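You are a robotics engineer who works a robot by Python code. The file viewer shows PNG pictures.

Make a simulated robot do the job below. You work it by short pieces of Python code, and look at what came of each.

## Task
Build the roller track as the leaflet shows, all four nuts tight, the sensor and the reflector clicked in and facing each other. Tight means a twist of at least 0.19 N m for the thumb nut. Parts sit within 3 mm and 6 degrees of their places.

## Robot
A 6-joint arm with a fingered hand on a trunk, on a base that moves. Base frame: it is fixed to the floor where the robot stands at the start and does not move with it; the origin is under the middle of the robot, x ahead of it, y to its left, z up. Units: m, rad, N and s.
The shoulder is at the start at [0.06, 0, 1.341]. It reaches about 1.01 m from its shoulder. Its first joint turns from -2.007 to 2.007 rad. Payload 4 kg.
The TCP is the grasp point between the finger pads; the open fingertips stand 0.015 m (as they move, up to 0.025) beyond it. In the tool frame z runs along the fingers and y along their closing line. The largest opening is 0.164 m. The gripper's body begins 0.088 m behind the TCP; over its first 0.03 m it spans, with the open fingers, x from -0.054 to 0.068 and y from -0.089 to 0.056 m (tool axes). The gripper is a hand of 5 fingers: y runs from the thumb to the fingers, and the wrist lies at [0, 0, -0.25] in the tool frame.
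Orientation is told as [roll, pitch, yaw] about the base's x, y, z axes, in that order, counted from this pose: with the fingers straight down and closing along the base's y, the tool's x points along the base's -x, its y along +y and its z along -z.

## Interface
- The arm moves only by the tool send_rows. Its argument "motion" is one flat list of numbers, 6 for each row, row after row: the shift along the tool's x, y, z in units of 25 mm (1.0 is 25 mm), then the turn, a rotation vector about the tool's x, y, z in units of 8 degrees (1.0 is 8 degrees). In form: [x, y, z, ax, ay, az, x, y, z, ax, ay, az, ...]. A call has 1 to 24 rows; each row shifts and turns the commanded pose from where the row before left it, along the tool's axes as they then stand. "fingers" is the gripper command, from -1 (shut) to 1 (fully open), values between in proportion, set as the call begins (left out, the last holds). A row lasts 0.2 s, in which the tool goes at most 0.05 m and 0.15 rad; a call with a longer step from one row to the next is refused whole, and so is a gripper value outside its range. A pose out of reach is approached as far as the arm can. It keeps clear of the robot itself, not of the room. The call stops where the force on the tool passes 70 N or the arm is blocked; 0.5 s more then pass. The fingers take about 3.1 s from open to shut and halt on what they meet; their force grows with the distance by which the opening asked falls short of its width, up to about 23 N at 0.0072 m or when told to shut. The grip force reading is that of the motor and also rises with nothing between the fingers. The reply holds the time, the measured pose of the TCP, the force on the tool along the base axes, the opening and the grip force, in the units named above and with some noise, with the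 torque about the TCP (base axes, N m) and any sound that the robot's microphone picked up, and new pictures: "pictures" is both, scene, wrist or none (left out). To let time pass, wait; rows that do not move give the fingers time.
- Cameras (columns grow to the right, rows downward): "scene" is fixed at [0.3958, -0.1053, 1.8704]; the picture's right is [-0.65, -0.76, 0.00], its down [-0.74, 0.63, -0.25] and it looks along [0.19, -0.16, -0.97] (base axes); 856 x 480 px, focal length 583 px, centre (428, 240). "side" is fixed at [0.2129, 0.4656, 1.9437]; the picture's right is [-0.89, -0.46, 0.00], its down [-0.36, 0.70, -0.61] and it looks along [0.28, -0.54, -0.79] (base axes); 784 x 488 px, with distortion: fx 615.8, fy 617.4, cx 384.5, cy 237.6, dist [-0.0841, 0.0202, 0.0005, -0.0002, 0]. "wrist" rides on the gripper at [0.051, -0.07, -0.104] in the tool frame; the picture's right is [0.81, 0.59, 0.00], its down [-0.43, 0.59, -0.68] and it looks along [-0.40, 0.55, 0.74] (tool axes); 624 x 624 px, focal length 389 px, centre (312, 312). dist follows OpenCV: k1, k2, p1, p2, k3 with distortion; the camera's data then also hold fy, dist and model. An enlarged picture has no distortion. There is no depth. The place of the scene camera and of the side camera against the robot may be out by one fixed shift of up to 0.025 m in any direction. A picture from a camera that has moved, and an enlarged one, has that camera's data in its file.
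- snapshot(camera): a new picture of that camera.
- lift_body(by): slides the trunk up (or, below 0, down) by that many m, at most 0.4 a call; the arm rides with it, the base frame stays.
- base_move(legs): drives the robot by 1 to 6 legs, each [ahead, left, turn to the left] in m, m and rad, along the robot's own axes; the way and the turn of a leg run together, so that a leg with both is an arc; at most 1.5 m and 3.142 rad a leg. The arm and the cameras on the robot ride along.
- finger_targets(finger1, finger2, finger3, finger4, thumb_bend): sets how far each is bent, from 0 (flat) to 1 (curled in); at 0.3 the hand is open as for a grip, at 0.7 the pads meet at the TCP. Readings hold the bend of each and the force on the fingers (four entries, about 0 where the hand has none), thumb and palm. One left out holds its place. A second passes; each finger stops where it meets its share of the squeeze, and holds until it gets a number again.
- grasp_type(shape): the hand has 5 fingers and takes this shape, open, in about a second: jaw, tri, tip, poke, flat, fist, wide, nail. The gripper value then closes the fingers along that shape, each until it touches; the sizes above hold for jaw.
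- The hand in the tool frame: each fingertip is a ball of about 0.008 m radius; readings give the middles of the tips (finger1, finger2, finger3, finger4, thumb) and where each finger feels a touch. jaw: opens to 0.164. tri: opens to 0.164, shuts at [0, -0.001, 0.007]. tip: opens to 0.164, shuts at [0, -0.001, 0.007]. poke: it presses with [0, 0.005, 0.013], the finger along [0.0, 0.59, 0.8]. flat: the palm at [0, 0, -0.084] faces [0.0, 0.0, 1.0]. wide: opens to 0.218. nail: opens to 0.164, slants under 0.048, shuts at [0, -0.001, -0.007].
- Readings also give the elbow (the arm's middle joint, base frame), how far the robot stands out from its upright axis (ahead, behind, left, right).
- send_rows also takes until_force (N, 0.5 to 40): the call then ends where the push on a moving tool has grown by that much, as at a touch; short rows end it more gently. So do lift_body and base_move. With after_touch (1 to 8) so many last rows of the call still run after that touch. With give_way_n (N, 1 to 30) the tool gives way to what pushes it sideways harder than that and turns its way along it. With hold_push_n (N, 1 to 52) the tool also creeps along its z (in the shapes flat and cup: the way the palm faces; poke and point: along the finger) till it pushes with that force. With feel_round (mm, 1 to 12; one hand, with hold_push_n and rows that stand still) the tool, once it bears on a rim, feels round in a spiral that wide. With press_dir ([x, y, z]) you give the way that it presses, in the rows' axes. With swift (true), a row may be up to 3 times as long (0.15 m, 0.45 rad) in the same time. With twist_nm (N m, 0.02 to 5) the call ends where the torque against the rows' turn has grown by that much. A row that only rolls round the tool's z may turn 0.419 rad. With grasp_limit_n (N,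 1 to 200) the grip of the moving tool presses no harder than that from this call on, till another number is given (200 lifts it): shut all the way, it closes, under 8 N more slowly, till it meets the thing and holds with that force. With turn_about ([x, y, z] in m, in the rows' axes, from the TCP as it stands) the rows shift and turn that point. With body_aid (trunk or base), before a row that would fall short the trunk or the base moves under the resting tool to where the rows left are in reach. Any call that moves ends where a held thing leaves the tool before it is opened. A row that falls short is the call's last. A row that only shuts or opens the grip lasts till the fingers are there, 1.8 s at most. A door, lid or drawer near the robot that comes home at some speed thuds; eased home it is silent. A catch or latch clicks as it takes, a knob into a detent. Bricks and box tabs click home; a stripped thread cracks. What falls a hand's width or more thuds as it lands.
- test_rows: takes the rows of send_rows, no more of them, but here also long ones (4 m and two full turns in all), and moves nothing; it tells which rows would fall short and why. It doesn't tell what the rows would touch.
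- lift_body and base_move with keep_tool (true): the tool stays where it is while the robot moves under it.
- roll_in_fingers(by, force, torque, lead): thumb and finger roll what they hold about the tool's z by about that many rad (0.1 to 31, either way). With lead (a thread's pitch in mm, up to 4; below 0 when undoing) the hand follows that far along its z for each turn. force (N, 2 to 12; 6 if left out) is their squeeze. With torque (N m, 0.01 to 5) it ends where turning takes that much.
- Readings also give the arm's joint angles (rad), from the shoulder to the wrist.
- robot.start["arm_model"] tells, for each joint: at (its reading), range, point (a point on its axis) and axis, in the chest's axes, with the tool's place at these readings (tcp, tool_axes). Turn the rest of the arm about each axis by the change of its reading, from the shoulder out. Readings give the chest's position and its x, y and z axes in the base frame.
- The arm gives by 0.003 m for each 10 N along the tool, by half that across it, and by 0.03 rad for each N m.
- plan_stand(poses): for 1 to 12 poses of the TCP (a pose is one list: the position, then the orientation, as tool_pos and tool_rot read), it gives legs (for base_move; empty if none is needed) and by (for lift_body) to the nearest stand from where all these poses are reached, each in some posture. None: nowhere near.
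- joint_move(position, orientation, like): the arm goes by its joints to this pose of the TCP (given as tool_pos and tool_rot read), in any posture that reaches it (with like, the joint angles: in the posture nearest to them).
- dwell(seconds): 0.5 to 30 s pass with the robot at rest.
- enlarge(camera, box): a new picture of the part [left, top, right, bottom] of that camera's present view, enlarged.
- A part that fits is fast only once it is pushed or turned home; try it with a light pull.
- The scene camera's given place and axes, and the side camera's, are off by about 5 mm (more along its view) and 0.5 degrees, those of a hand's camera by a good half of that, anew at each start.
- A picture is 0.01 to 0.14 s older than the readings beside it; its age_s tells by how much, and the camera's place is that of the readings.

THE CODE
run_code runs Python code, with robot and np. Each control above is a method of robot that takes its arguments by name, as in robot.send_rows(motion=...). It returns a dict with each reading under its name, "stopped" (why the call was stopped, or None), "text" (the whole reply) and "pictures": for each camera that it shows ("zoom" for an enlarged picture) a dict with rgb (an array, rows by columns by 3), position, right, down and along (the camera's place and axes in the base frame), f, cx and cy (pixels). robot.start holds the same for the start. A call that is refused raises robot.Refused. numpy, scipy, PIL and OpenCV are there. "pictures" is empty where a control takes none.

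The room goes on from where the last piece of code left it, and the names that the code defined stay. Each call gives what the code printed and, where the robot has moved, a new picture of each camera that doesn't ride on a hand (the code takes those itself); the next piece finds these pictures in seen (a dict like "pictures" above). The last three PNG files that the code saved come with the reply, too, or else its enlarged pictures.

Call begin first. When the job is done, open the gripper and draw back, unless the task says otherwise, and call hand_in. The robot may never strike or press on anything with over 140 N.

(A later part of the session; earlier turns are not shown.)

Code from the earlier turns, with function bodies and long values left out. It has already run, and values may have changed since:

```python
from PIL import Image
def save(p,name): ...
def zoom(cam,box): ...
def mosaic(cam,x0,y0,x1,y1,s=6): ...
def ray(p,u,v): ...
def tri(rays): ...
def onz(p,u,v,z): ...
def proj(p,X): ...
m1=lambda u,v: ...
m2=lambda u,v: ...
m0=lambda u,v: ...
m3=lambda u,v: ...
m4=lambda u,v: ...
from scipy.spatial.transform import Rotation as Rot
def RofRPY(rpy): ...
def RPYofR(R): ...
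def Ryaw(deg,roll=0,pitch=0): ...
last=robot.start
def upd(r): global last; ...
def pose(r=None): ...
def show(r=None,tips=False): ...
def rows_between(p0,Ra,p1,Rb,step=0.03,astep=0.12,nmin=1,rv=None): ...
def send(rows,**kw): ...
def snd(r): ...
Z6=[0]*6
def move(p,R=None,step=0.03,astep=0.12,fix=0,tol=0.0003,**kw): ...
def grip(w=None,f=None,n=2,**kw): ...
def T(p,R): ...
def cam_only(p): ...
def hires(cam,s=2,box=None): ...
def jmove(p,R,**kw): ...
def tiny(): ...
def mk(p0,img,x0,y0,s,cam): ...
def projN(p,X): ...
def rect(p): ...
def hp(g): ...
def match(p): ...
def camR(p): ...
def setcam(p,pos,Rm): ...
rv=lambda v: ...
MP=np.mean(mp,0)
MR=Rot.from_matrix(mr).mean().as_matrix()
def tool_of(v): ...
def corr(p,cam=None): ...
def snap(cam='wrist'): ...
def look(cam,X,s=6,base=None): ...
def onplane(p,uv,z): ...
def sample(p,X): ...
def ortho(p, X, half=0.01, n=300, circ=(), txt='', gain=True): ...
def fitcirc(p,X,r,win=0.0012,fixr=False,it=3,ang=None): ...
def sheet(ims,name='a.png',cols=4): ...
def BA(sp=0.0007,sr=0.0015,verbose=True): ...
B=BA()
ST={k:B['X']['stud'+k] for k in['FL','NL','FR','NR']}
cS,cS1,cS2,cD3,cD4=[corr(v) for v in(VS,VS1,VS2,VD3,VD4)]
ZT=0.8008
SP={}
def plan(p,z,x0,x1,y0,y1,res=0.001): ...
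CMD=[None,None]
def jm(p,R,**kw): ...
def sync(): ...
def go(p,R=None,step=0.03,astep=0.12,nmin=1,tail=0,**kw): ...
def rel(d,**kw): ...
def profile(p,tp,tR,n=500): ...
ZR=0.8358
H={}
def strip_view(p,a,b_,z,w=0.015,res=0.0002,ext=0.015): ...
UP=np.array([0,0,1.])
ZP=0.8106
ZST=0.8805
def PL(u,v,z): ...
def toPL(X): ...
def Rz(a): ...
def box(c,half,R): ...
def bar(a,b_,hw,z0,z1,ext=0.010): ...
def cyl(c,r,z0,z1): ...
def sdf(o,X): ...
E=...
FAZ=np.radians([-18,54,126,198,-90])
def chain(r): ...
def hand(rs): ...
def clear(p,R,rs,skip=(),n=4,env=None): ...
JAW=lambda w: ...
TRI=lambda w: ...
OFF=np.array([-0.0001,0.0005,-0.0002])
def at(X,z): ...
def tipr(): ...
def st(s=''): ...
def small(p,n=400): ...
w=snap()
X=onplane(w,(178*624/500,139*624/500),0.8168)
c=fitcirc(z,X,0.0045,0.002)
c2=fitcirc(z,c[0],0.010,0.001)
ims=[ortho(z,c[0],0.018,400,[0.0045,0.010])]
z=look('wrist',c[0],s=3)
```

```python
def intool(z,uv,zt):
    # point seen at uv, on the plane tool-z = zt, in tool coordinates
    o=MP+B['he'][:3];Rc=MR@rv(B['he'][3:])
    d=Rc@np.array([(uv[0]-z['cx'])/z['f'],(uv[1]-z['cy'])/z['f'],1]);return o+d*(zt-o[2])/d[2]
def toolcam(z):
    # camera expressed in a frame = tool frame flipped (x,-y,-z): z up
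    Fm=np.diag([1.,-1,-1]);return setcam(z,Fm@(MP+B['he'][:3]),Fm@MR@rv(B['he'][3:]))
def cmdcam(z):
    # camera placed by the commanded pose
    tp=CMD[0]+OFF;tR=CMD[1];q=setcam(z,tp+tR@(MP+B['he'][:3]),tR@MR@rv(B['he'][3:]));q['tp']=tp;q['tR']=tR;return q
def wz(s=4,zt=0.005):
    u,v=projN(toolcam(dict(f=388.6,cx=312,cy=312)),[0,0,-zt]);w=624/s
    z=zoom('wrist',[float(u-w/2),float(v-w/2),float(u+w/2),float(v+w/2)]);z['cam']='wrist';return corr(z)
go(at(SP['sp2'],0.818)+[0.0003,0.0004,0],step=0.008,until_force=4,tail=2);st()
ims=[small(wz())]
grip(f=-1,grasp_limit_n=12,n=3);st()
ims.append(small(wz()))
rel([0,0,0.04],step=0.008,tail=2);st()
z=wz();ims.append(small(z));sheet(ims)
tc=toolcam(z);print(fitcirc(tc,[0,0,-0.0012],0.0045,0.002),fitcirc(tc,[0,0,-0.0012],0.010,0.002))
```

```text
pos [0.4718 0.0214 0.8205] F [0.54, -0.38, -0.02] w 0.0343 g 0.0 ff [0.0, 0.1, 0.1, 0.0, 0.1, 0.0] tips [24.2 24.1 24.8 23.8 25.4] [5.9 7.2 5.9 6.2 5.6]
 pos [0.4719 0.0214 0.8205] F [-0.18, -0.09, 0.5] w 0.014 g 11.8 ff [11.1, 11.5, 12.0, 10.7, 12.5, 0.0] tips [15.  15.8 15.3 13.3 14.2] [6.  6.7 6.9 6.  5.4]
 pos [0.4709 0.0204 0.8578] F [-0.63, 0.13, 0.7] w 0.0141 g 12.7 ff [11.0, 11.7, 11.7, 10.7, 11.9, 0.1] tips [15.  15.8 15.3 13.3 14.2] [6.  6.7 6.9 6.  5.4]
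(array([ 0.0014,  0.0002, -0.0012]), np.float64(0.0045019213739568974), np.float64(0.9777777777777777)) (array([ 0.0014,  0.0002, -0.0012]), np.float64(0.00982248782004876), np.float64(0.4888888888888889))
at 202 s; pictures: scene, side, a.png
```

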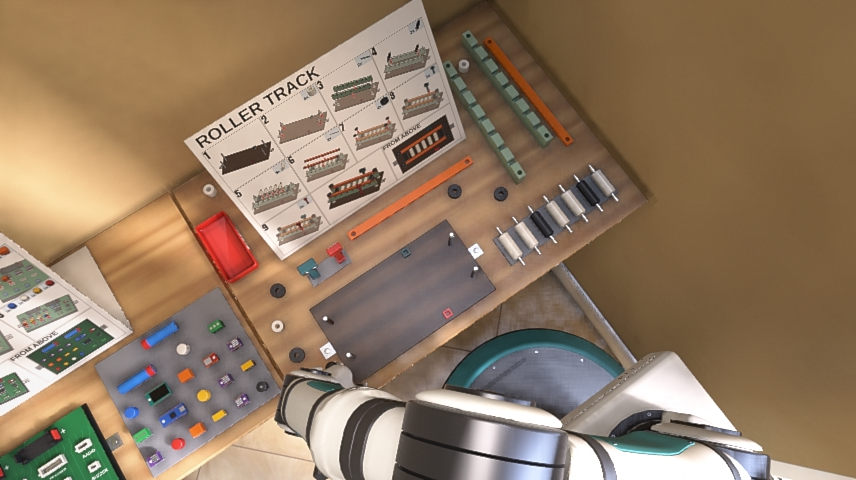

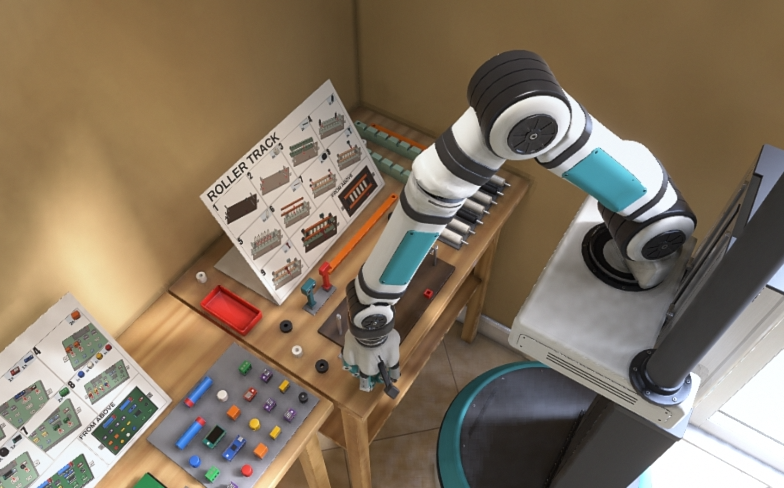

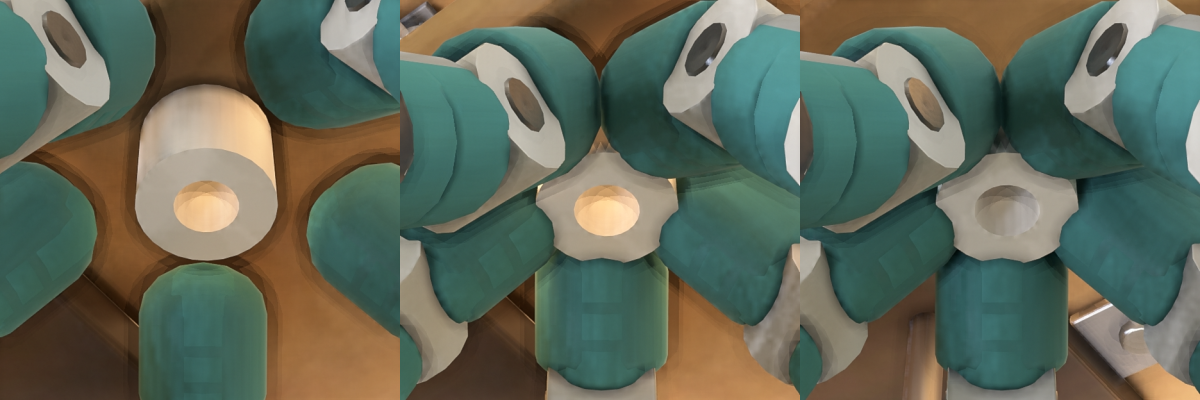

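```python
FM=np.diag([1.,-1,-1])
def held_circ(z,zt,r,win=0.002):
    c,rr,q=fitcirc(toolcam(z),[0,0,-zt],r,win);return FM@c,rr,q
hc,_,_=held_circ(z,0.002,0.0045);print(hc)
def best_yaw(X,zs,rs,cands,skip):
    o=[(min(clear([X[0],X[1],z_],Ryaw(y),rs,skip=skip,n=1)[0] for z_ in zs),y) for y in cands];o.sort(key=lambda a:-a[0][0]);return o[:3]
for k in ST: print(k,best_yaw(ST[k],[0.828,0.85,0.87],JAW(0.034),range(-132,-59,6),['stud'+k,'plate','table','sp2']))
def over(X,z_,R,hc): 
    d=R@hc;return np.array([X[0]-d[0],X[1]-d[1],z_])-OFF
def see_stud(k,zz=None):
    z=look('wrist',ST[k]);zc=cmdcam(z)
    best=None
    for dx in(-0.0012,0,0.0012):
        for dy in(-0.0012,0,0.0012):
            c,r_,q=fitcirc(zc,ST[k]+[dx,dy,0],0.003,win=0.0009,fixr=True,it=2)
            if best is None or q>best[2]: best=(c,r_,q)
    c=best[0];print('stud',k,'by cmd',(c-ST[k])*1e3,'by reading',(onplane(z,projN(zc,c),ZST)-ST[k])*1e3,'q',round(best[2],2))
    return c-ST[k],ortho(zc,ST[k],0.008,300,[(c,0.003)],k)
rel([0,0,0.08]);R=Ryaw(-96)
go(over(ST['NL'],0.945,R,hc),R);jm(over(ST['NL'],0.94,R,hc),R);upd(robot.dwell(seconds=0.5));st()
d,im=see_stud('NL');sheet([im,small(snap(),300)])
```

```text
[0.001  0.0003 0.002 ]
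FL [((18.8, 'sens', 'f2.0'), -126), ((17.1, 'studNL', 'f5.0'), -120), ((16.9, 'sens', 'f3.0'), -72)]
NL [((28.7, 'studFL', 'f3.0'), -96), ((23.3, 'studFL', 'f2.0'), -102), ((22.8, 'studFL', 'f3.0'), -90)]
FR [((27.0, 'sockT', 'f1.1'), -132), ((27.0, 'sockT', 'f2.1'), -60), ((23.3, 'studNR', 'f5.0'), -66)]
NR [((27.3, 'sockR', 'f1.1'), -96), ((23.3, 'studFR', 'f2.0'), -102), ((22.7, 'studFR', 'f3.0'), -90)]
 pos [ 0.512  -0.0382  0.9413] F [-0.05, 0.11, -0.09] w 0.0143 g 11.4 ff [10.7, 12.1, 11.3, 10.4, 11.9, 0.0] tips [15.  15.8 15.4 13.3 14.2] [6.  6.7 6.  6.  5.4]
stud NL by cmd [-0.2645  0.8559  0.    ] by reading [0.4919 0.1801 0.0047] q 0.8
at 205 s; pictures: scene, side, a.png
```

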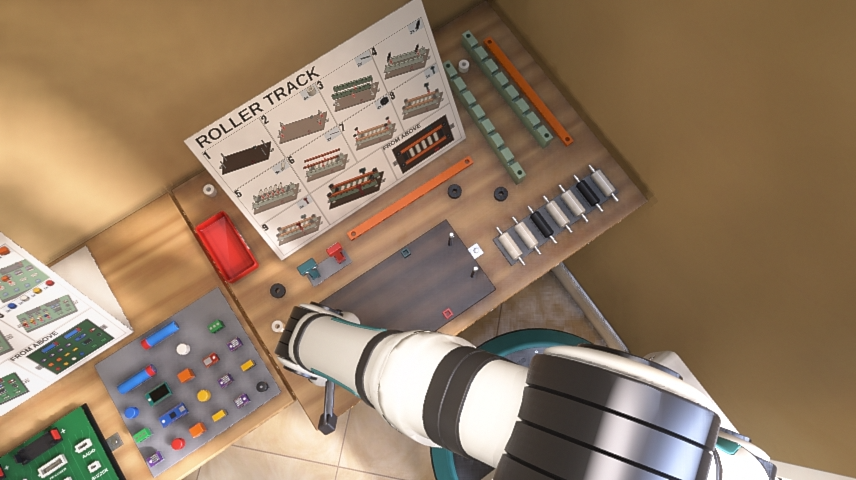

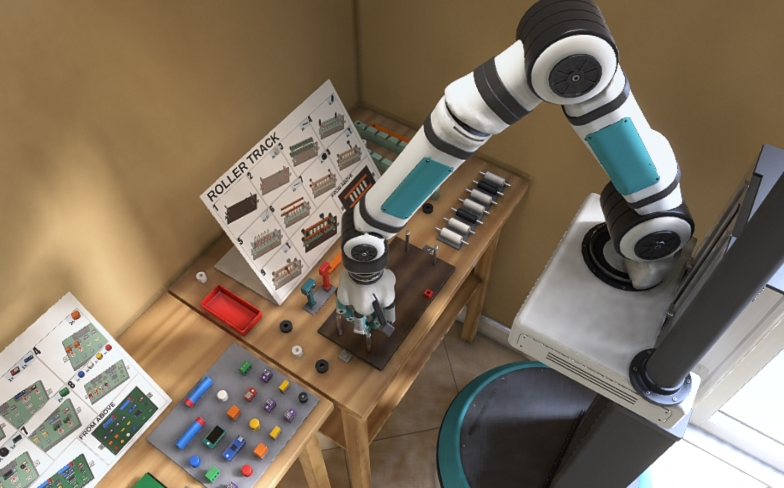

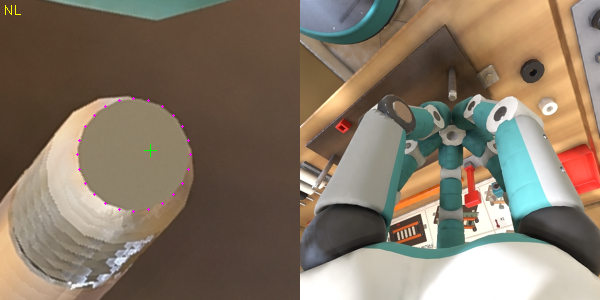

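```python
rel(0.8*d+[0,0,-0.036],step=0.012)
r=rel([0,0,-0.018],step=0.002,until_force=4,tail=2);st()
ims=[small(wz())]
if not r['stopped']:
    r=rel([0,0,-0.02],step=0.005,until_force=5,tail=3);st()
    ims.append(small(wz()))
sheet(ims)
```

```text
pos [ 0.5114 -0.039   0.887 ] F [-0.54, 0.11, 0.02] w 0.0146 g 12.0 ff [11.1, 12.3, 11.8, 10.3, 12.3, 0.0] tips [15.  14.8 15.4 13.3 14.2] [6.  6.8 6.  6.  5.4]
 pos [ 0.512  -0.0375  0.8654] F [-0.6, 0.01, -0.41] w 0.0146 g 12.1 ff [11.0, 11.7, 11.8, 10.5, 12.3, 0.1] tips [15.  14.8 15.4 13.3 14.7] [6.  6.8 6.  6.  5.7]
at 211 s; pictures: scene, side, a.png
```

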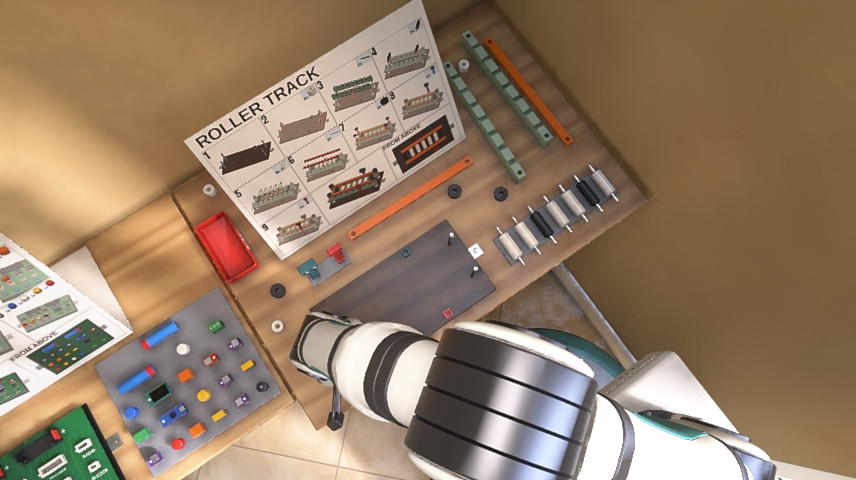

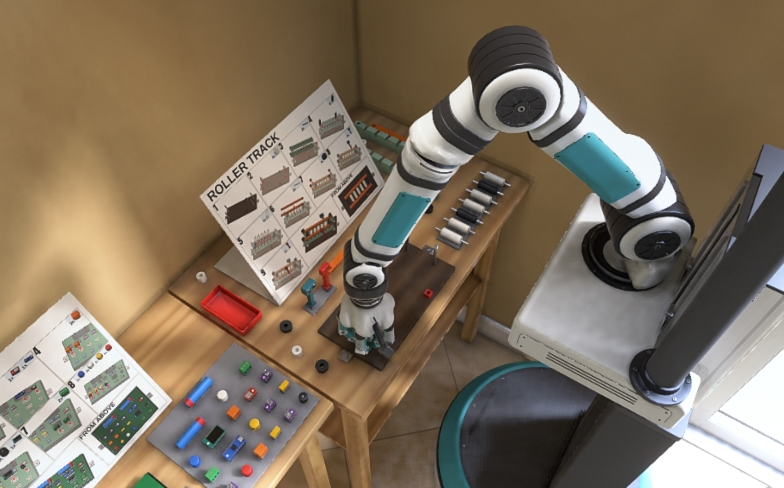

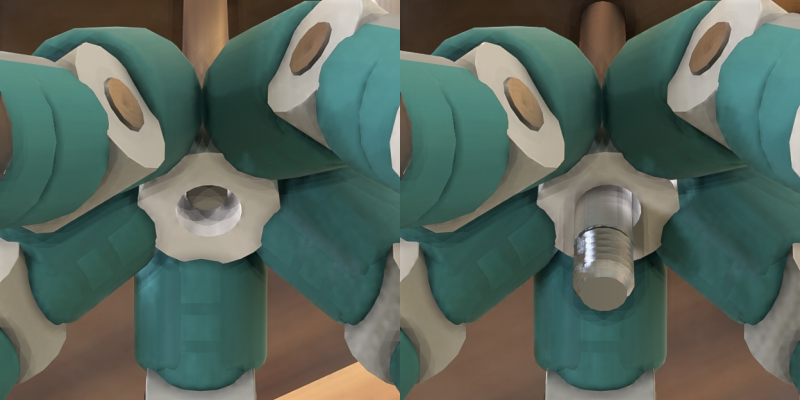

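```python
def goz(z_,**kw): return go([CMD[0][0],CMD[0][1],z_-OFF[2]],**kw)
goz(0.834,step=0.008,until_force=5);r=goz(0.825,step=0.0015,until_force=3,tail=2);st('seat')
grip(w=0.032);st()
goz(0.93,step=0.015);st()
ims=[small(look('wrist',[*ST['NL'][:2],0.83],s=4))]
E['sp2']=cyl(ST['NL'],0.010,ZP,ZP+0.016)
def find_round(X,r,r2=None,win=0.002):
    z=look('wrist',X);zc=cmdcam(z);c,rr,q=fitcirc(zc,X,r,win)
    print('found',c,(c-X)*1e3,'r',round(rr*1e3,2),'q',round(q,2),'by reading',(onplane(z,projN(zc,c),X[2])-X)*1e3)
    return c,q,ortho(zc,X,0.02,400,[(c,r)]+([(c,r2)] if r2 else []))
R=Ryaw(-96);go(at(SP['sp1'],0.93),R);jm(at(SP['sp1'],0.89),R);upd(robot.dwell(seconds=0.5))
c,q,im=find_round(SP['sp1'],0.0045,0.010);ims.append(im);sheet(ims)
```

```text
STOP: stopped in row 7: the force on the tool changed by as much as was asked; the commanded pose now lies on the row's line, as far along as the tool got
seat pos [ 0.5105 -0.0384  0.8262] F [-0.2, -0.8, 1.3] w 0.0146 g 12.0 ff [11.5, 12.9, 11.7, 10.4, 12.4, 0.0] tips [15.  15.  15.4 13.3 15.2] [6.  6.7 6.  6.  6.7]
 pos [ 0.5101 -0.0381  0.8264] F [-0.18, 0.09, 0.64] w 0.0317 g 0.1 ff [0.0, 0.1, 0.1, 0.0, 0.0, 0.0] tips [24.5 24.7 23.2 24.4 24. ] [6.3 7.3 6.  5.1 6.4]
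 pos [ 0.5109 -0.0389  0.9324] F [0.6, 0.5, -0.2] w 0.0317 g 0.1 ff [0.0, 0.0, 0.1, 0.0, 0.0, 0.0] tips [24.5 24.7 23.2 24.4 24. ] [6.3 7.3 6.  5.1 6.4]
found [0.6391 0.0326 0.8168] [-0.3454  1.7593  0.    ] r 4.53 q 1.0 by reading [-0.1507  0.9911  0.    ]
at 221 s; pictures: scene, side, a.png
```

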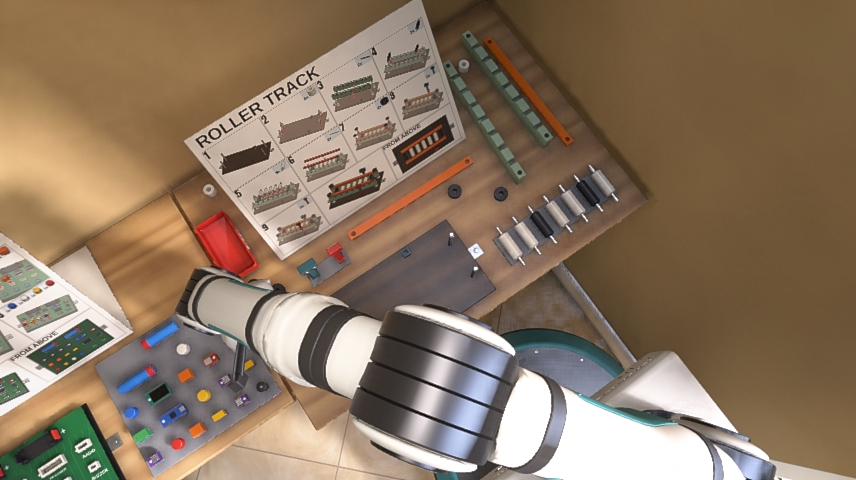

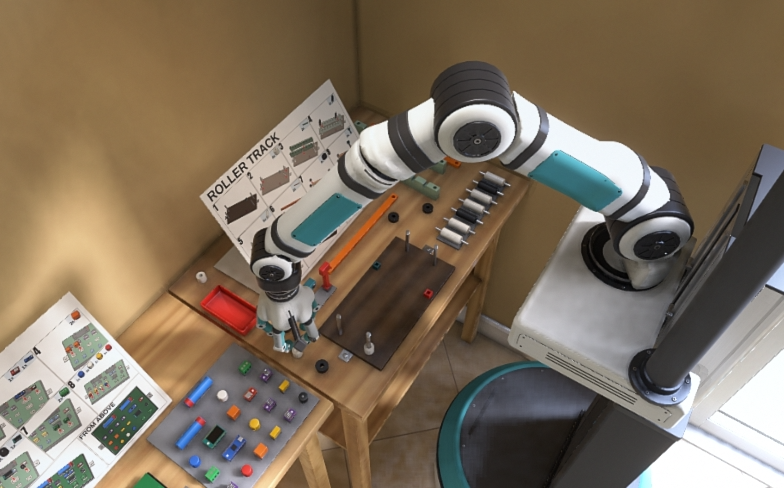

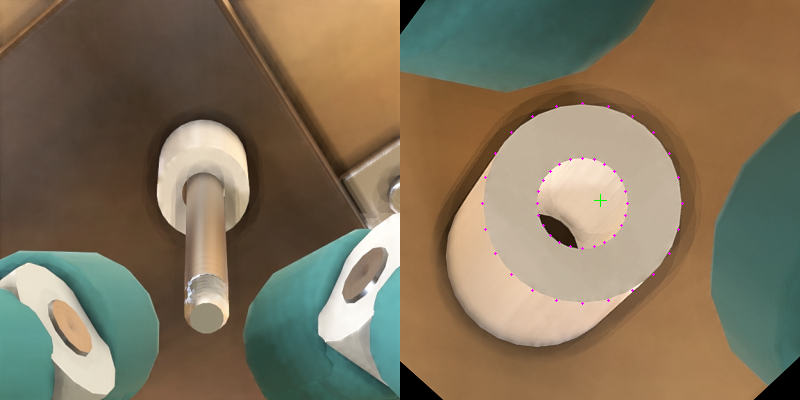

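```python
def go(p,R=None,step=0.03,astep=0.12,nmin=1,tail=0,**kw):
    if R is None: R=CMD[1]
    p=np.array(p,float);p0=CMD[0].copy();Ra=CMD[1].copy()
    r=send(rows_between(p0,Ra,p,R,step,astep,nmin)+[Z6]*tail,**kw)
    if r['stopped'] and "row's line" in r['stopped'] and Rot.from_matrix(Ra.T@R).magnitude()<1e-4:
        u=(p-p0)/np.linalg.norm(p-p0);CMD[0]=p0+u*((pose()[0]-OFF-p0)@u)
    elif r['stopped'] or 'short' in r['text']: sync();CMD[0]-=OFF
    else: CMD[0]=p;CMD[1]=R.copy()
    return r
def send(rows,**kw):
    rows=[list(map(float,x)) for x in rows]
    r=None
    for i in range(0,len(rows),24):
        r=upd(robot.send_rows(motion=sum(rows[i:i+24],[]),**kw))
        snd(r)
        if r['stopped']: 
            print('STOP:',r['stopped'][:75]);break
    return r
def pick_spacer(c):
    go(at(c,0.84),step=0.015,until_force=4);r=go(at(c,0.818),step=0.006,until_force=3,tail=2);st('down')
    z=wz();ims=[small(z,300)]
    h,rr,q=held_circ(z,0.002,0.0045,0.003);print('before grip',h*1e3,rr*1e3,q)
    if r['stopped'] or q<0.6 or np.hypot(*h[:2])>0.0035: sheet(ims);raise Exception('check')
    grip(f=-1,grasp_limit_n=12,n=3)
    rel([0,0,0.024],step=0.008,tail=2);st('held')
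    z=wz();h,rr,q=held_circ(z,0.002,0.0045);print('held',h*1e3,rr*1e3,q);ims.append(small(z,300))
    if q<0.6 or last['width']<0.011: sheet(ims);raise Exception('check')
    return h,ims
def put_spacer(k,yaw,hc):
    R=Ryaw(yaw);goz(max(0.945,CMD[0][2]))
    go(over(ST[k],0.945,R,hc),R);jm(over(ST[k],0.94,R,hc),R);upd(robot.dwell(seconds=0.5))
    d,im=see_stud(k);ims=[im]
    if np.linalg.norm(d)>0.0025: sheet(ims);raise Exception('check')
    rel(0.8*d+[0,0,-0.036],step=0.012)
    r=rel([0,0,-0.018],step=0.002,until_force=4,tail=2);st('enter')
    if r['stopped']: sheet(ims+[small(wz(),300)]);raise Exception('blocked')
    r=goz(0.834,step=0.008,until_force=5,tail=2);ims.append(small(wz(),300))
    if r['stopped']: st();sheet(ims);raise Exception('blocked')
    r=goz(0.825,step=0.0015,until_force=3,tail=2);st('seat')
    grip(w=0.032);goz(0.93,step=0.015)
    ims.append(small(look('wrist',[*ST[k][:2],0.83],s=4),300))
    return ims
hc,i1=pick_spacer(0.8*c+0.2*SP['sp1']);i2=put_spacer('FL',-123,hc);sheet(i1+i2,cols=5)
E['sp1']=cyl(ST['FL'],0.010,ZP,ZP+0.016)
```

```text
down pos [0.6409 0.0314 0.8188] F [0.09, -0.38, -0.02] w 0.0317 g 0.0 ff [0.0, 0.1, 0.0, 0.0, 0.0, 0.0] tips [24.5 24.7 23.2 24.4 24. ] [6.3 7.3 6.  5.1 6.4]
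before grip [ 1.011  -0.6381  2.    ] 4.545001538104599 0.9777777777777777
held pos [0.6395 0.0307 0.8423] F [0.03, 0.19, -0.27] w 0.0134 g 12.5 ff [9.5, 12.4, 11.6, 11.1, 11.4, 0.0] tips [14.8 15.1 15.7 15.  12.2] [5.7 7.  7.3 6.2 6. ]
held [-0.1594  1.2514  2.    ] 4.532634202145092 1.0
stud FL by cmd [0.4113 1.09   0.    ] by reading [-0.3569 -0.2056  0.0852] q 0.79
enter pos [ 0.583  -0.0447  0.8866] F [-1.11, 0.31, -0.01] w 0.0133 g 11.8 ff [9.0, 12.8, 13.3, 12.7, 10.8, 0.0] tips [14.8 15.1 15.7 15.  12.2] [5.7 7.  7.3 6.2 6. ]
STOP: stopped in row 9: the force on the tool changed by as much as was asked; th
seat pos [ 0.5839 -0.0454  0.8282] F [-0.8, 0.28, 2.66] w 0.0133 g 11.5 ff [8.8, 14.1, 13.5, 12.9, 11.4, 0.1] tips [14.8 15.1 16.1 15.  13.7] [5.7 7.  5.6 6.2 7. ]
at 243 s; pictures: scene, side, a.png
```

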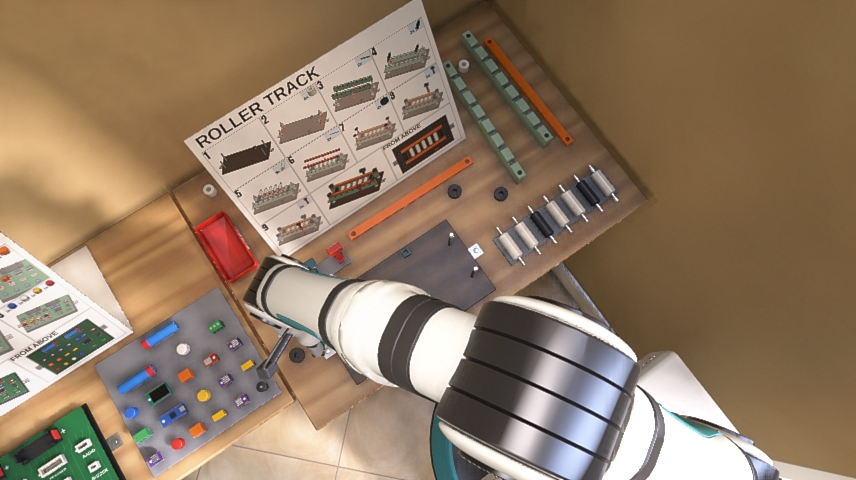

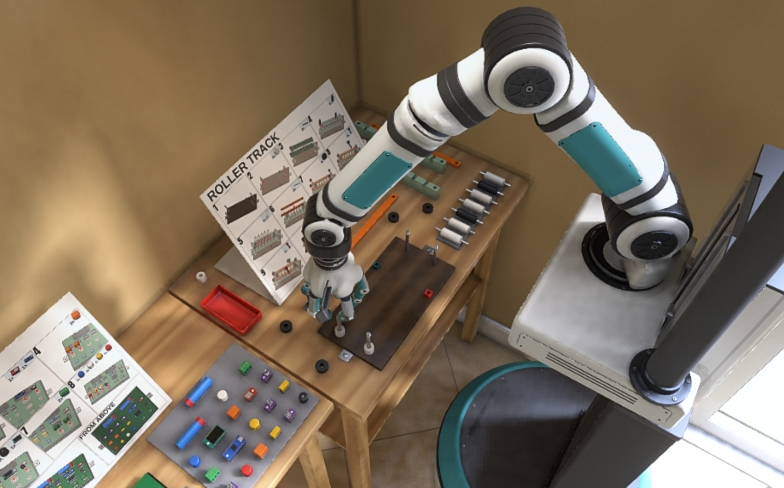

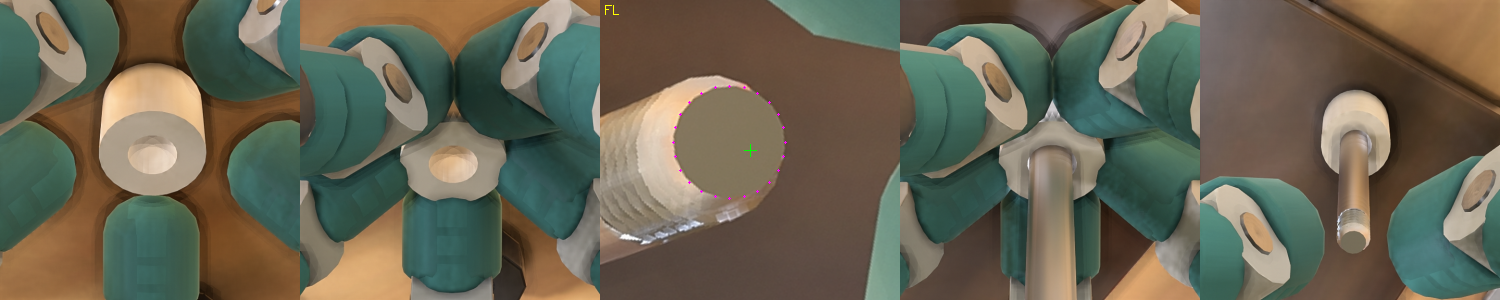

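```python
goz(0.98);go([0.62,-0.50,0.98],Ryaw(-70));jm([0.66,-0.53,0.97],Ryaw(-70));upd(robot.dwell(seconds=0.5));st()
print(clear(CMD[0],CMD[1],JAW(0.11)))
grip(w=0.11)
W4=corr(hires('wrist',2));save(W4,'a.png')
X=SP['sp4'];z=look('wrist',X);print(fitcirc(z,X,0.0045,0.002),X)
```

```text
pos [ 0.6592 -0.5302  0.9696] F [0.05, 0.2, 0.12] w 0.033 g 0.1 ff [0.0, 0.0, 0.0, 0.1, 0.1, 0.1] tips [23.9 24.  25.2 23.7 22.8] [6.6 5.5 6.9 7.5 6. ]
[(63.0, 'wallR', 'f4.0'), (68.6, 'leaf', 'f2.2'), (118.7, 'railA', 'f1.2'), (118.8, 'railB', 'f4.2')]
(array([ 0.8139, -0.5613,  0.8168]), np.float64(0.004565170131641499), np.float64(1.0)) [ 0.8116 -0.5599  0.8168]
at 252 s; pictures: scene, side, a.png
```

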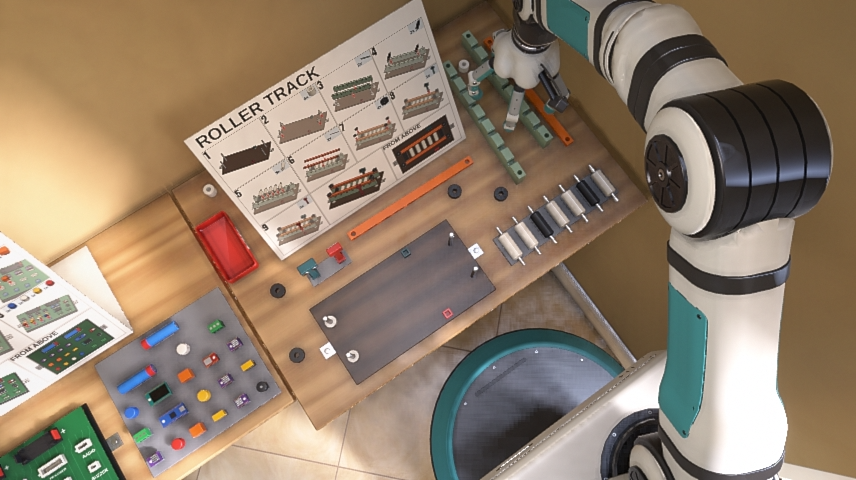

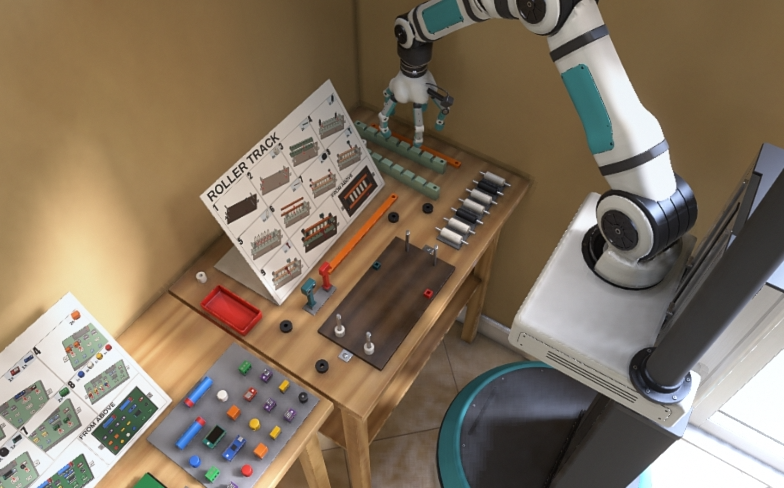

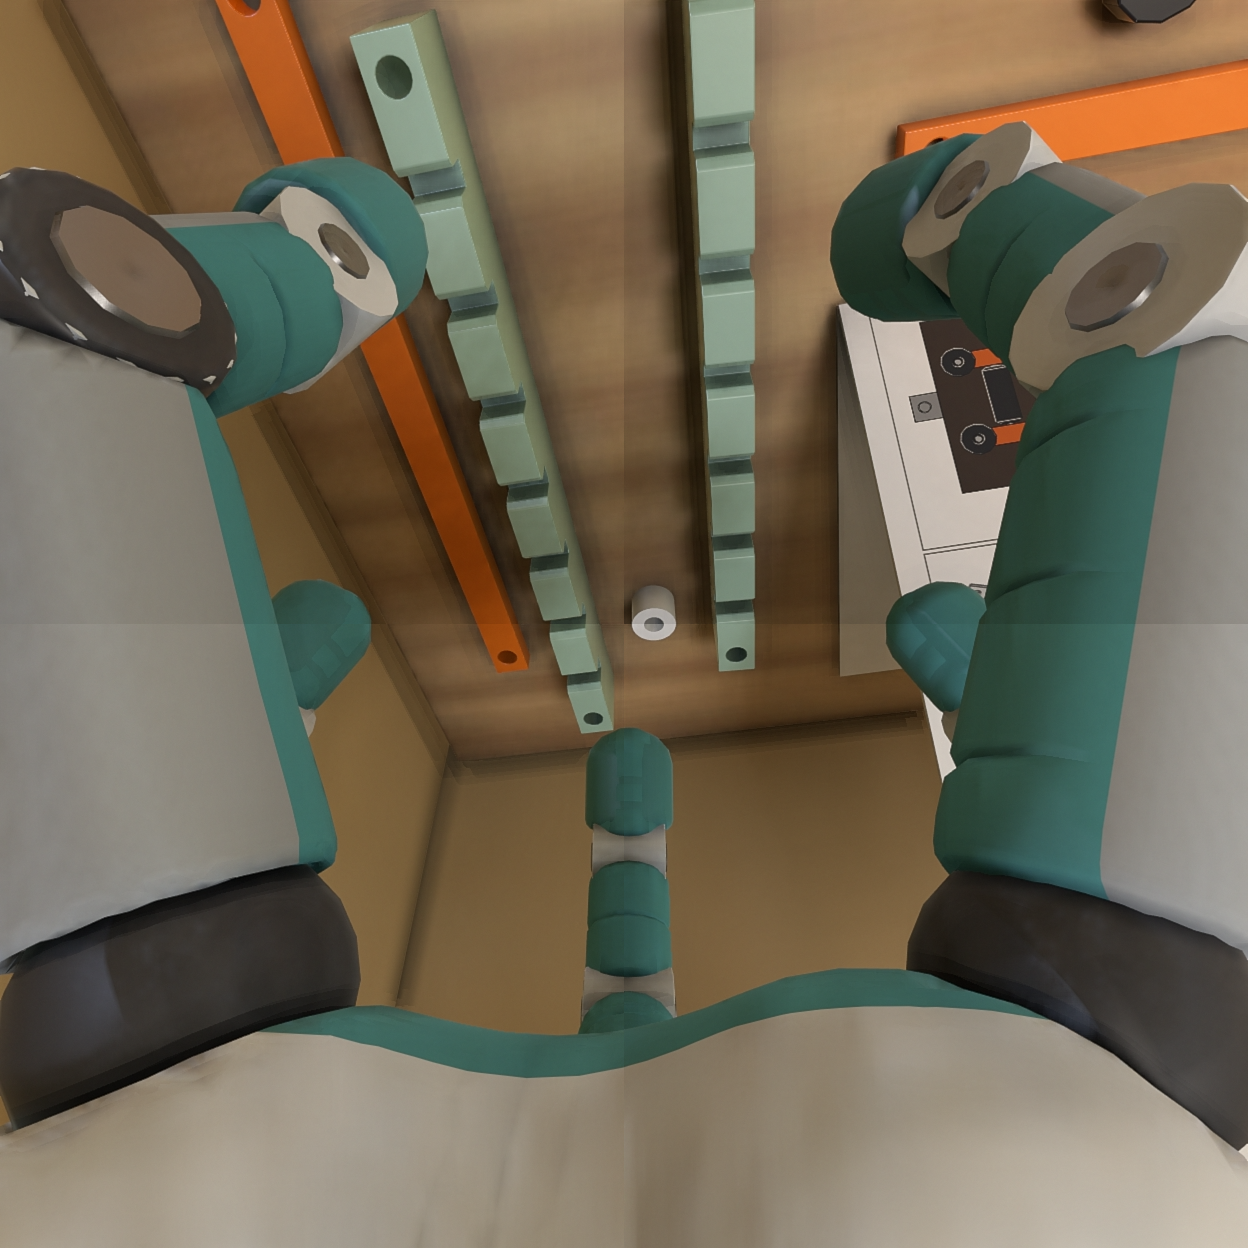

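```python
def az_int(L):
    A=[];b=[]
    for p,u,v in L:
        o,d=ray(p,u,v);n=np.array([-d[1],d[0]]);n/=np.linalg.norm(n);A.append(n);b.append(n@o[:2])
    x=np.linalg.lstsq(np.array(A),np.array(b),rcond=None)[0];return x,np.array(A)@x-b
print('corner',az_int([(W4,421,900),(cD4,114,5),(B['C'][0],670,1460)]))
print('table corner',onplane(W4,(453,762),ZT),onplane(W4,(453,750),ZT),'edge',onplane(W4,(270,400),ZT),onplane(W4,(850,718),ZT))
for n in('rA_f','rB_f','sB_f'): print(n,(fitcirc(W4,H[n],0.0046,0.003)[0]-H[n])*1e3)
def Rtilt(yaw,tx,ty): # tilt about the tool's x and y
    return Ryaw(yaw)@rv(np.radians([tx,ty,0]))
def grip_pose(X,R,zc):
    return np.array([X[0],X[1],zc])-R@np.array([0,0,0.0065])
def search(X,skip,yaws,txs,tys,confs,zc,rt,hmin=0.0088,hmax=0.0145):
    out=[]
    for conf in confs:
        hd=hand(conf);act=[i for i,c_ in enumerate(conf) if c_==rt]
        for y in yaws:
            for tx in txs:
                for ty in tys:
                    R=Rtilt(y,tx,ty)
                    tips=np.array([[0.017*np.cos(FAZ[i]),0.017*np.sin(FAZ[i]),0] for i in act])@R.T
                    zc_=ZT+hmax-tips[:,2].max()
                    if zc_+tips[:,2].min()*rt/17<ZT+hmin: continue
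                    p=grip_pose(X,R,zc_);c=clear(p,R,hd,skip=skip,n=3)
                    out.append((c[0][0],y,tx,ty,conf,round(zc_,4),c))
    out.sort(key=lambda a:-a[0]);return out
rt=21
confs=[[a,rt,rt,b_,rt] for a in('curl','out',100) for b_ in('curl','out',100)]
o=search(SP['sp4'],['sp4','table'],list(range(-130,-55,4))+list(range(50,120,4)),[-8,-4,0,4,8],[-8,-4,0,4,8],confs,0,rt,hmax=0.0135)
seen_=set()
for x in o:
    if (str(x[4]),x[1]>0) in seen_: continue
    seen_.add((str(x[4]),x[1]>0));print(x)
    if len(seen_)>9: break
tiny()
```

```text
corner (array([ 0.9049, -0.7097]), array([ 0.,  0., -0.]))
table corner [ 0.9011 -0.7048  0.8008] [ 0.8908 -0.7     0.8008] edge [ 0.6733 -0.6759  0.8008] [ 0.9261 -0.4794  0.8008]
rA_f [ 2.9694 -0.9185  0.    ]
rB_f [ 3.1673 -1.4782  0.    ]
sB_f [ 2.9945 -1.7344  0.    ]
(0.2, -94, -4, -8, ['out', 21, 21, 'out', 21], np.float64(0.812), [(0.2, 'railA', 'f2.2'), (0.7, 'railB', 'f3.1'), (4.6, 'leaf', 'cam')])
(0.2, -94, -4, -8, ['out', 21, 21, 100, 21], np.float64(0.812), [(0.2, 'railA', 'f2.2'), (0.7, 'railB', 'f3.1'), (4.6, 'leaf', 'cam')])
(0.2, -94, -4, -8, [100, 21, 21, 'out', 21], np.float64(0.812), [(0.2, 'railA', 'f2.2'), (0.7, 'railB', 'f3.1'), (4.6, 'leaf', 'cam')])
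(0.2, -94, -4, -8, [100, 21, 21, 100, 21], np.float64(0.812), [(0.2, 'railA', 'f2.2'), (0.7, 'railB', 'f3.1'), (4.6, 'leaf', 'cam')])
(-2.7, -82, 4, 8, ['curl', 21, 21, 'out', 21], np.float64(0.8131), [(-2.7, 'railA', 'f2.2'), (-1.5, 'railB', 'f3.1'), (6.0, 'wallR', 'f4.2')])
(-2.7, -82, 4, 8, ['curl', 21, 21, 100, 21], np.float64(0.8131), [(-2.7, 'railA', 'f2.2'), (-1.5, 'railB', 'f3.1'), (6.7, 'stripB', 'f4.2')])
(-3.9, 78, -4, -4, ['out', 21, 21, 'out', 21], np.float64(0.8126), [(-3.9, 'railA', 'f3.1'), (-3.7, 'railB', 'f2.1'), (0.4, 'wallB', 'cam')])
(-3.9, 78, -4, -4, ['out', 21, 21, 100, 21], np.float64(0.8126), [(-3.9, 'railA', 'f3.1'), (-3.7, 'railB', 'f2.1'), (0.4, 'wallB', 'cam')])
(-3.9, 78, -4, -4, [100, 21, 21, 'out', 21], np.float64(0.8126), [(-3.9, 'railA', 'f3.1'), (-3.7, 'railB', 'f2.1'), (0.4, 'wallB', 'cam')])
(-3.9, 78, -4, -4, [100, 21, 21, 100, 21], np.float64(0.8126), [(-3.9, 'railA', 'f3.1'), (-3.7, 'railB', 'f2.1'), (0.4, 'wallB', 'cam')])
at 252 s; pictures: t.png
```

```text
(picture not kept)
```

```python
E['wallR']=('half',np.array([0.9049,-0.7097,0])+0.002*np.array([0.11,0.99,0]),np.array([0.1105,0.9939,0]))
E['wallB']=('half',np.array([0.9049,-0.7097,0])+0.002*np.array([-0.99,0.11,0]),np.array([-0.9939,0.1105,0]))
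print('back wall to sp3',sdf(E['wallB'],SP['sp3'][None]))
def bar_search(a,b_,zc,skip,ss,txs,tys,confs,lifts=(0,0.03,0.06,0.1,0.15)):
    u=(b_-a)/np.linalg.norm(b_-a);az=np.degrees(np.arctan2(u[1],u[0]));out=[]
    for conf in confs:
        hd=hand(conf)
        for y in(az,az-180):
            for s in ss:
                for tx in txs:
                    for ty in tys:
                        R=Rtilt(y,tx,ty);p=grip_pose((a+b_)/2+s*u,R,zc)
                        c=min(clear(p+l*UP,R,hd,skip=skip,n=2) for l in lifts)
                        out.append((c[0][0],round(y,1),s,tx,ty,conf,c))
    return out
confs=[[a,24,24,a,24] for a in('out',62)]
o=bar_search(H['rA_n'],H['rA_f'],0.820,['railA','table'],[0,-0.017,-0.034,-0.051],[0,-8,8],[0,-8,8],confs)
for s in [0,-0.017,-0.034,-0.051]:
    for x in sorted([x for x in o if x[2]==s],key=lambda a:-a[0])[:2]+sorted([x for x in o if x[2]==s and x[3]==0 and x[4]==0],key=lambda a:-a[0])[:2]: print(x)
E2={k:v for k,v in E.items() if k!='railA'}
E_=E;E=E2
o=search(SP['sp4'],['sp4','table'],list(range(-150,-20,4)),[-4,0,4],[-4,0,4],[[a,22,22,b_,22] for a in('curl',22) for b_ in('out',100,22)],0,22,hmax=0.0135)
seen_=set()
for x in o:
    if str(x[4]) in seen_: continue
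    seen_.add(str(x[4]));print(x)
E=E_
tiny()
```

```text
back wall to sp3 [0.0522]
(4.0, np.float64(-189.8), 0, 8, 8, ['out', 24, 24, 'out', 24], [(4.0, 'leaf', 'f5.2'), (10.5, 'n4', 'f4.2')])
(4.0, np.float64(-189.8), 0, 8, 8, [62, 24, 24, 62, 24], [(4.0, 'leaf', 'f5.2'), (17.8, 'railB', 'f3.0')])
(-11.0, np.float64(-9.8), 0, 0, 0, ['out', 24, 24, 'out', 24], [(-11.0, 'leaf', 'f3.0'), (12.3, 'sp4', 'f4.2')])
(-11.0, np.float64(-9.8), 0, 0, 0, [62, 24, 24, 62, 24], [(-11.0, 'leaf', 'f3.0'), (18.0, 'railB', 'f5.1')])
(14.5, np.float64(-189.8), -0.017, 8, 8, [62, 24, 24, 62, 24], [(14.5, 'leaf', 'f5.2'), (18.7, 'railB', 'f3.0')])
(11.0, np.float64(-189.8), -0.017, 0, 8, [62, 24, 24, 62, 24], [(11.0, 'leaf', 'f1.0'), (26.4, 'railB', 'f3.1')])
(2.3, np.float64(-189.8), -0.017, 0, 0, [62, 24, 24, 62, 24], [(2.3, 'leaf', 'cam'), (25.2, 'railB', 'f2.1')])
(2.0, np.float64(-189.8), -0.017, 0, 0, ['out', 24, 24, 'out', 24], [(2.0, 'leaf', 'f1.2'), (123.0, 'wallB', 'f1.2')])
(15.3, np.float64(-9.8), -0.034, 0, -8, ['out', 24, 24, 'out', 24], [(15.3, 'leaf', 'f3.1'), (19.7, 'railB', 'f5.1')])
(15.3, np.float64(-9.8), -0.034, 0, -8, [62, 24, 24, 62, 24], [(15.3, 'leaf', 'f3.1'), (19.7, 'railB', 'f5.1')])
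(11.6, np.float64(-9.8), -0.034, 0, 0, ['out', 24, 24, 'out', 24], [(11.6, 'leaf', 'f3.1'), (19.6, 'railB', 'f5.1')])
(11.6, np.float64(-9.8), -0.034, 0, 0, [62, 24, 24, 62, 24], [(11.6, 'leaf', 'f3.1'), (19.6, 'railB', 'f5.1')])
(24.1, np.float64(-9.8), -0.051, 8, -8, ['out', 24, 24, 'out', 24], [(24.1, 'stripA', 'f2.2'), (26.5, 'leaf', 'f3.1')])
(24.1, np.float64(-9.8), -0.051, 8, -8, [62, 24, 24, 62, 24], [(24.1, 'stripA', 'f2.2'), (26.5, 'leaf', 'f3.1')])
(20.5, np.float64(-9.8), -0.051, 0, 0, ['out', 24, 24, 'out', 24], [(20.5, 'railB', 'f5.1'), (25.8, 'leaf', 'f3.1')])
(20.5, np.float64(-9.8), -0.051, 0, 0, [62, 24, 24, 62, 24], [(20.5, 'railB', 'f5.1'), (25.8, 'leaf', 'f3.1')])
(7.4, -78, 4, -4, ['curl', 22, 22, 'out', 22], np.float64(0.8131), [(7.4, 'leaf', 'wrist'), (7.8, 'railB', 'f3.1'), (12.1, 'wallR', 'f4.2')])
(7.4, -78, 4, -4, ['curl', 22, 22, 100, 22], np.float64(0.8131), [(7.4, 'leaf', 'wrist'), (7.8, 'railB', 'f3.1'), (15.2, 'stripB', 'f4.2')])
(7.4, -78, 4, -4, [22, 22, 22, 'out', 22], np.float64(0.8131), [(7.4, 'leaf', 'wrist'), (7.8, 'railB', 'f3.1'), (12.1, 'wallR', 'f4.2')])
(7.4, -78, 4, -4, [22, 22, 22, 100, 22], np.float64(0.8131), [(7.4, 'leaf', 'wrist'), (7.8, 'railB', 'f3.1'), (15.2, 'stripB', 'f4.2')])
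(-9.5, -42, 4, -4, ['curl', 22, 22, 22, 22], np.float64(0.8128), [(-9.5, 'railB', 'f5.1'), (8.4, 'leaf', 'wrist'), (35.9, 'stripB', 'f5.1')])
(-9.5, -42, 4, -4, [22, 22, 22, 22, 22], np.float64(0.8128), [(-9.5, 'railB', 'f5.1'), (8.4, 'leaf', 'wrist'), (35.9, 'stripB', 'f5.1')])
at 252 s; pictures: t.png
```

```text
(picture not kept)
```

```python
def shape(sh,w):
    upd(robot.grasp_type(shape=sh))
    for i in range(4):
        grip(w=w,n=3)
        t=np.array(last['fingertips']);rr=np.hypot(t[:,0],t[:,1])[[1,2,4]]
        if np.abs(rr-(w/2+0.008)).max()<0.003: break
    else: print('fingers not there',rr)
uA=(H['rA_f']-H['rA_n'])/0.2555;cA=(H['rA_f']+H['rA_n'])/2
gA=cA-0.051*uA;R=Ryaw(-9.8)
go([0.56,-0.42,0.97],Ryaw(-40));shape('tri',0.034);st()
print(clear(at(gA,0.93),R,TRI(0.034)),clear([0.56,-0.45,0.93],R,TRI(0.034)))
go([0.56,-0.45,0.93],R);go(at(gA,0.92),R);jm(at(gA,0.90),R);upd(robot.dwell(seconds=0.5));st()
print(clear(CMD[0],R,TRI(0.034)))
w=cmdcam(snap())
Image.fromarray(strip_view(w,H['rA_n'],H['rA_f'],ZR,w=0.03,res=0.0003)).save('b.png');save(w,'a.png')
```

```text
pos [ 0.5574 -0.4192  0.9703] F [0.1, 0.03, 0.06] w 0.0335 g 0.0 ff [0.0, 0.1, 0.0, 0.1, 0.0, 0.0] tips [117.4  23.4  23.1 117.   25. ] [-10.1   5.9   5.9 -10.4   6.7]
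[(72.0, 'leaf', 'f4.2'), (79.7, 'railA', 'f3.2'), (86.1, 'wallR', 'cam'), (91.0, 'railB', 'f5.2')] [(78.8, 'railA', 'f5.2'), (91.0, 'leaf', 'f4.2'), (99.4, 'rol2', 'f2.2'), (100.2, 'n4', 'f3.2')]
 pos [ 0.6449 -0.4969  0.8999] F [0.13, -0.04, -0.05] w 0.0338 g 0.0 ff [0.0, 0.0, 0.0, 0.0, 0.0, 0.0] tips [119.2  25.1  24.4 117.   24.4] [-11.5   5.9   5.7 -10.4   7. ]
[(50.1, 'railA', 'f3.2'), (61.0, 'leaf', 'f3.1'), (66.1, 'railB', 'f5.2'), (82.5, 'stripA', 'f2.2')]
at 262 s; pictures: scene, side, b.png, a.png
```

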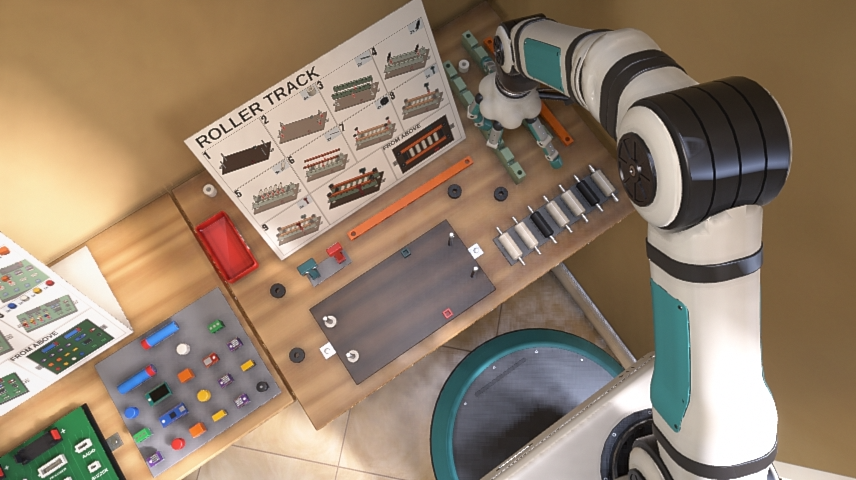

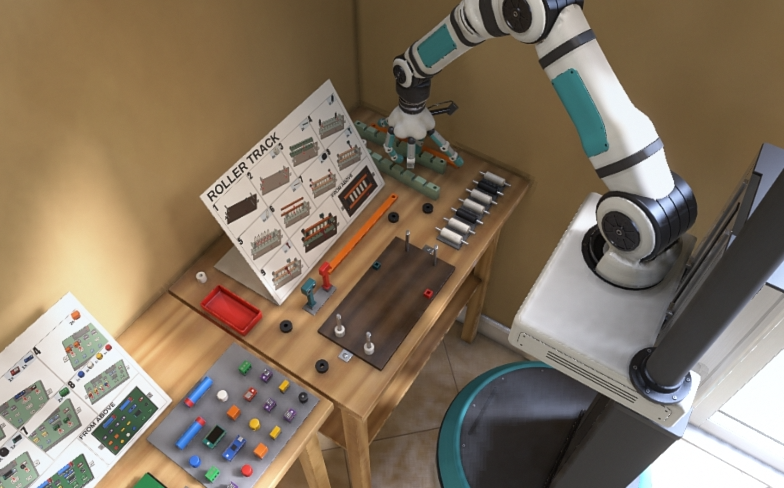

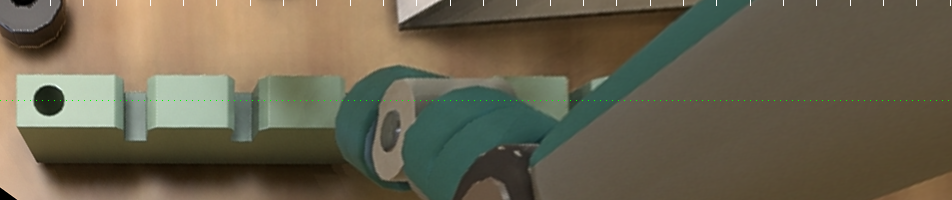

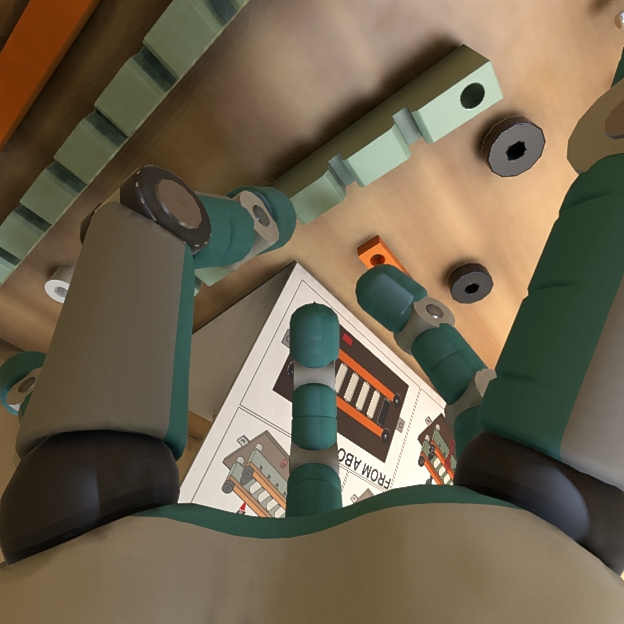

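```python
go(at(gA,0.86)+R[:,1]*0.001,step=0.015,until_force=4);r=goz(0.8265,step=0.006,until_force=3,tail=2);st('down')
assert not r['stopped']
grip(f=-1,grasp_limit_n=200,n=3);st('grip');print(last['fingertips'])
rel([0,0,0.02],step=0.005,tail=3);upd(robot.dwell(seconds=2));st('lift');print(last['wrist_torque'])
def tri2(X,cams,r,win=0.003):
    rays=[];ims=[]
    for cam in cams:
        z=look(cam,X);z=cmdcam(z) if cam=='wrist' else z
        c,rr,q=fitcirc(z,X,r,win,fixr=True);ims.append(ortho(z,X,0.015,240,[(c,rr)],cam));u=projN(z,c);rays.append(ray(z,*u));print(cam,(c-X)*1e3,round(q,2))
    return tri(rays),ims
a,i1=tri2(H['rA_n']+0.02*UP,['scene','side'],0.00465);print(a)
sheet([small(look('side',cA+0.01*UP,s=3),480),small(look('scene',cA+0.01*UP,s=2.5),480),np.vstack(i1)])
```

```text
down pos [ 0.6462 -0.4937  0.8269] F [-0.1, -0.12, -0.16] w 0.0338 g 0.0 ff [0.0, 0.0, 0.0, 0.0, 0.0, 0.1] tips [119.2  25.1  24.4 117.   24.4] [-11.5   5.9   5.7 -10.4   7. ]
grip pos [ 0.6461 -0.4938  0.8267] F [-0.25, -0.04, 0.19] w 0.0152 g 23.1 ff [0.1, 11.1, 11.2, 0.0, 21.2, 0.0] tips [107.4  13.7  14.8 102.8  14.4] [-1.9  5.8  5.8  3.2  6.1]
[[0.1024, -0.0325, -0.0019], [0.0068, 0.0119, 0.0058], [-0.008, 0.0125, 0.0058], [-0.0976, -0.0323, 0.0032], [0.0001, -0.0144, 0.0061]]
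lift pos [ 0.6453 -0.4933  0.8458] F [-0.25, -0.06, -0.97] w 0.0144 g 23.0 ff [0.0, 12.5, 12.1, 0.1, 24.4, 0.0] tips [ 93.8  13.8  13.9 102.8  15.2] [5.3 6.2 5.9 3.2 5.7]
[0.02, 0.06, 0.0]
scene [ 2.1308 -2.1824  0.    ] 0.88
side [-1.2991  1.9411  0.    ] 0.37
(array([ 0.5725, -0.4886,  0.8465]), [0.001040519743684421, 0.0010405197436844415])
at 271 s; pictures: scene, side, a.png
```

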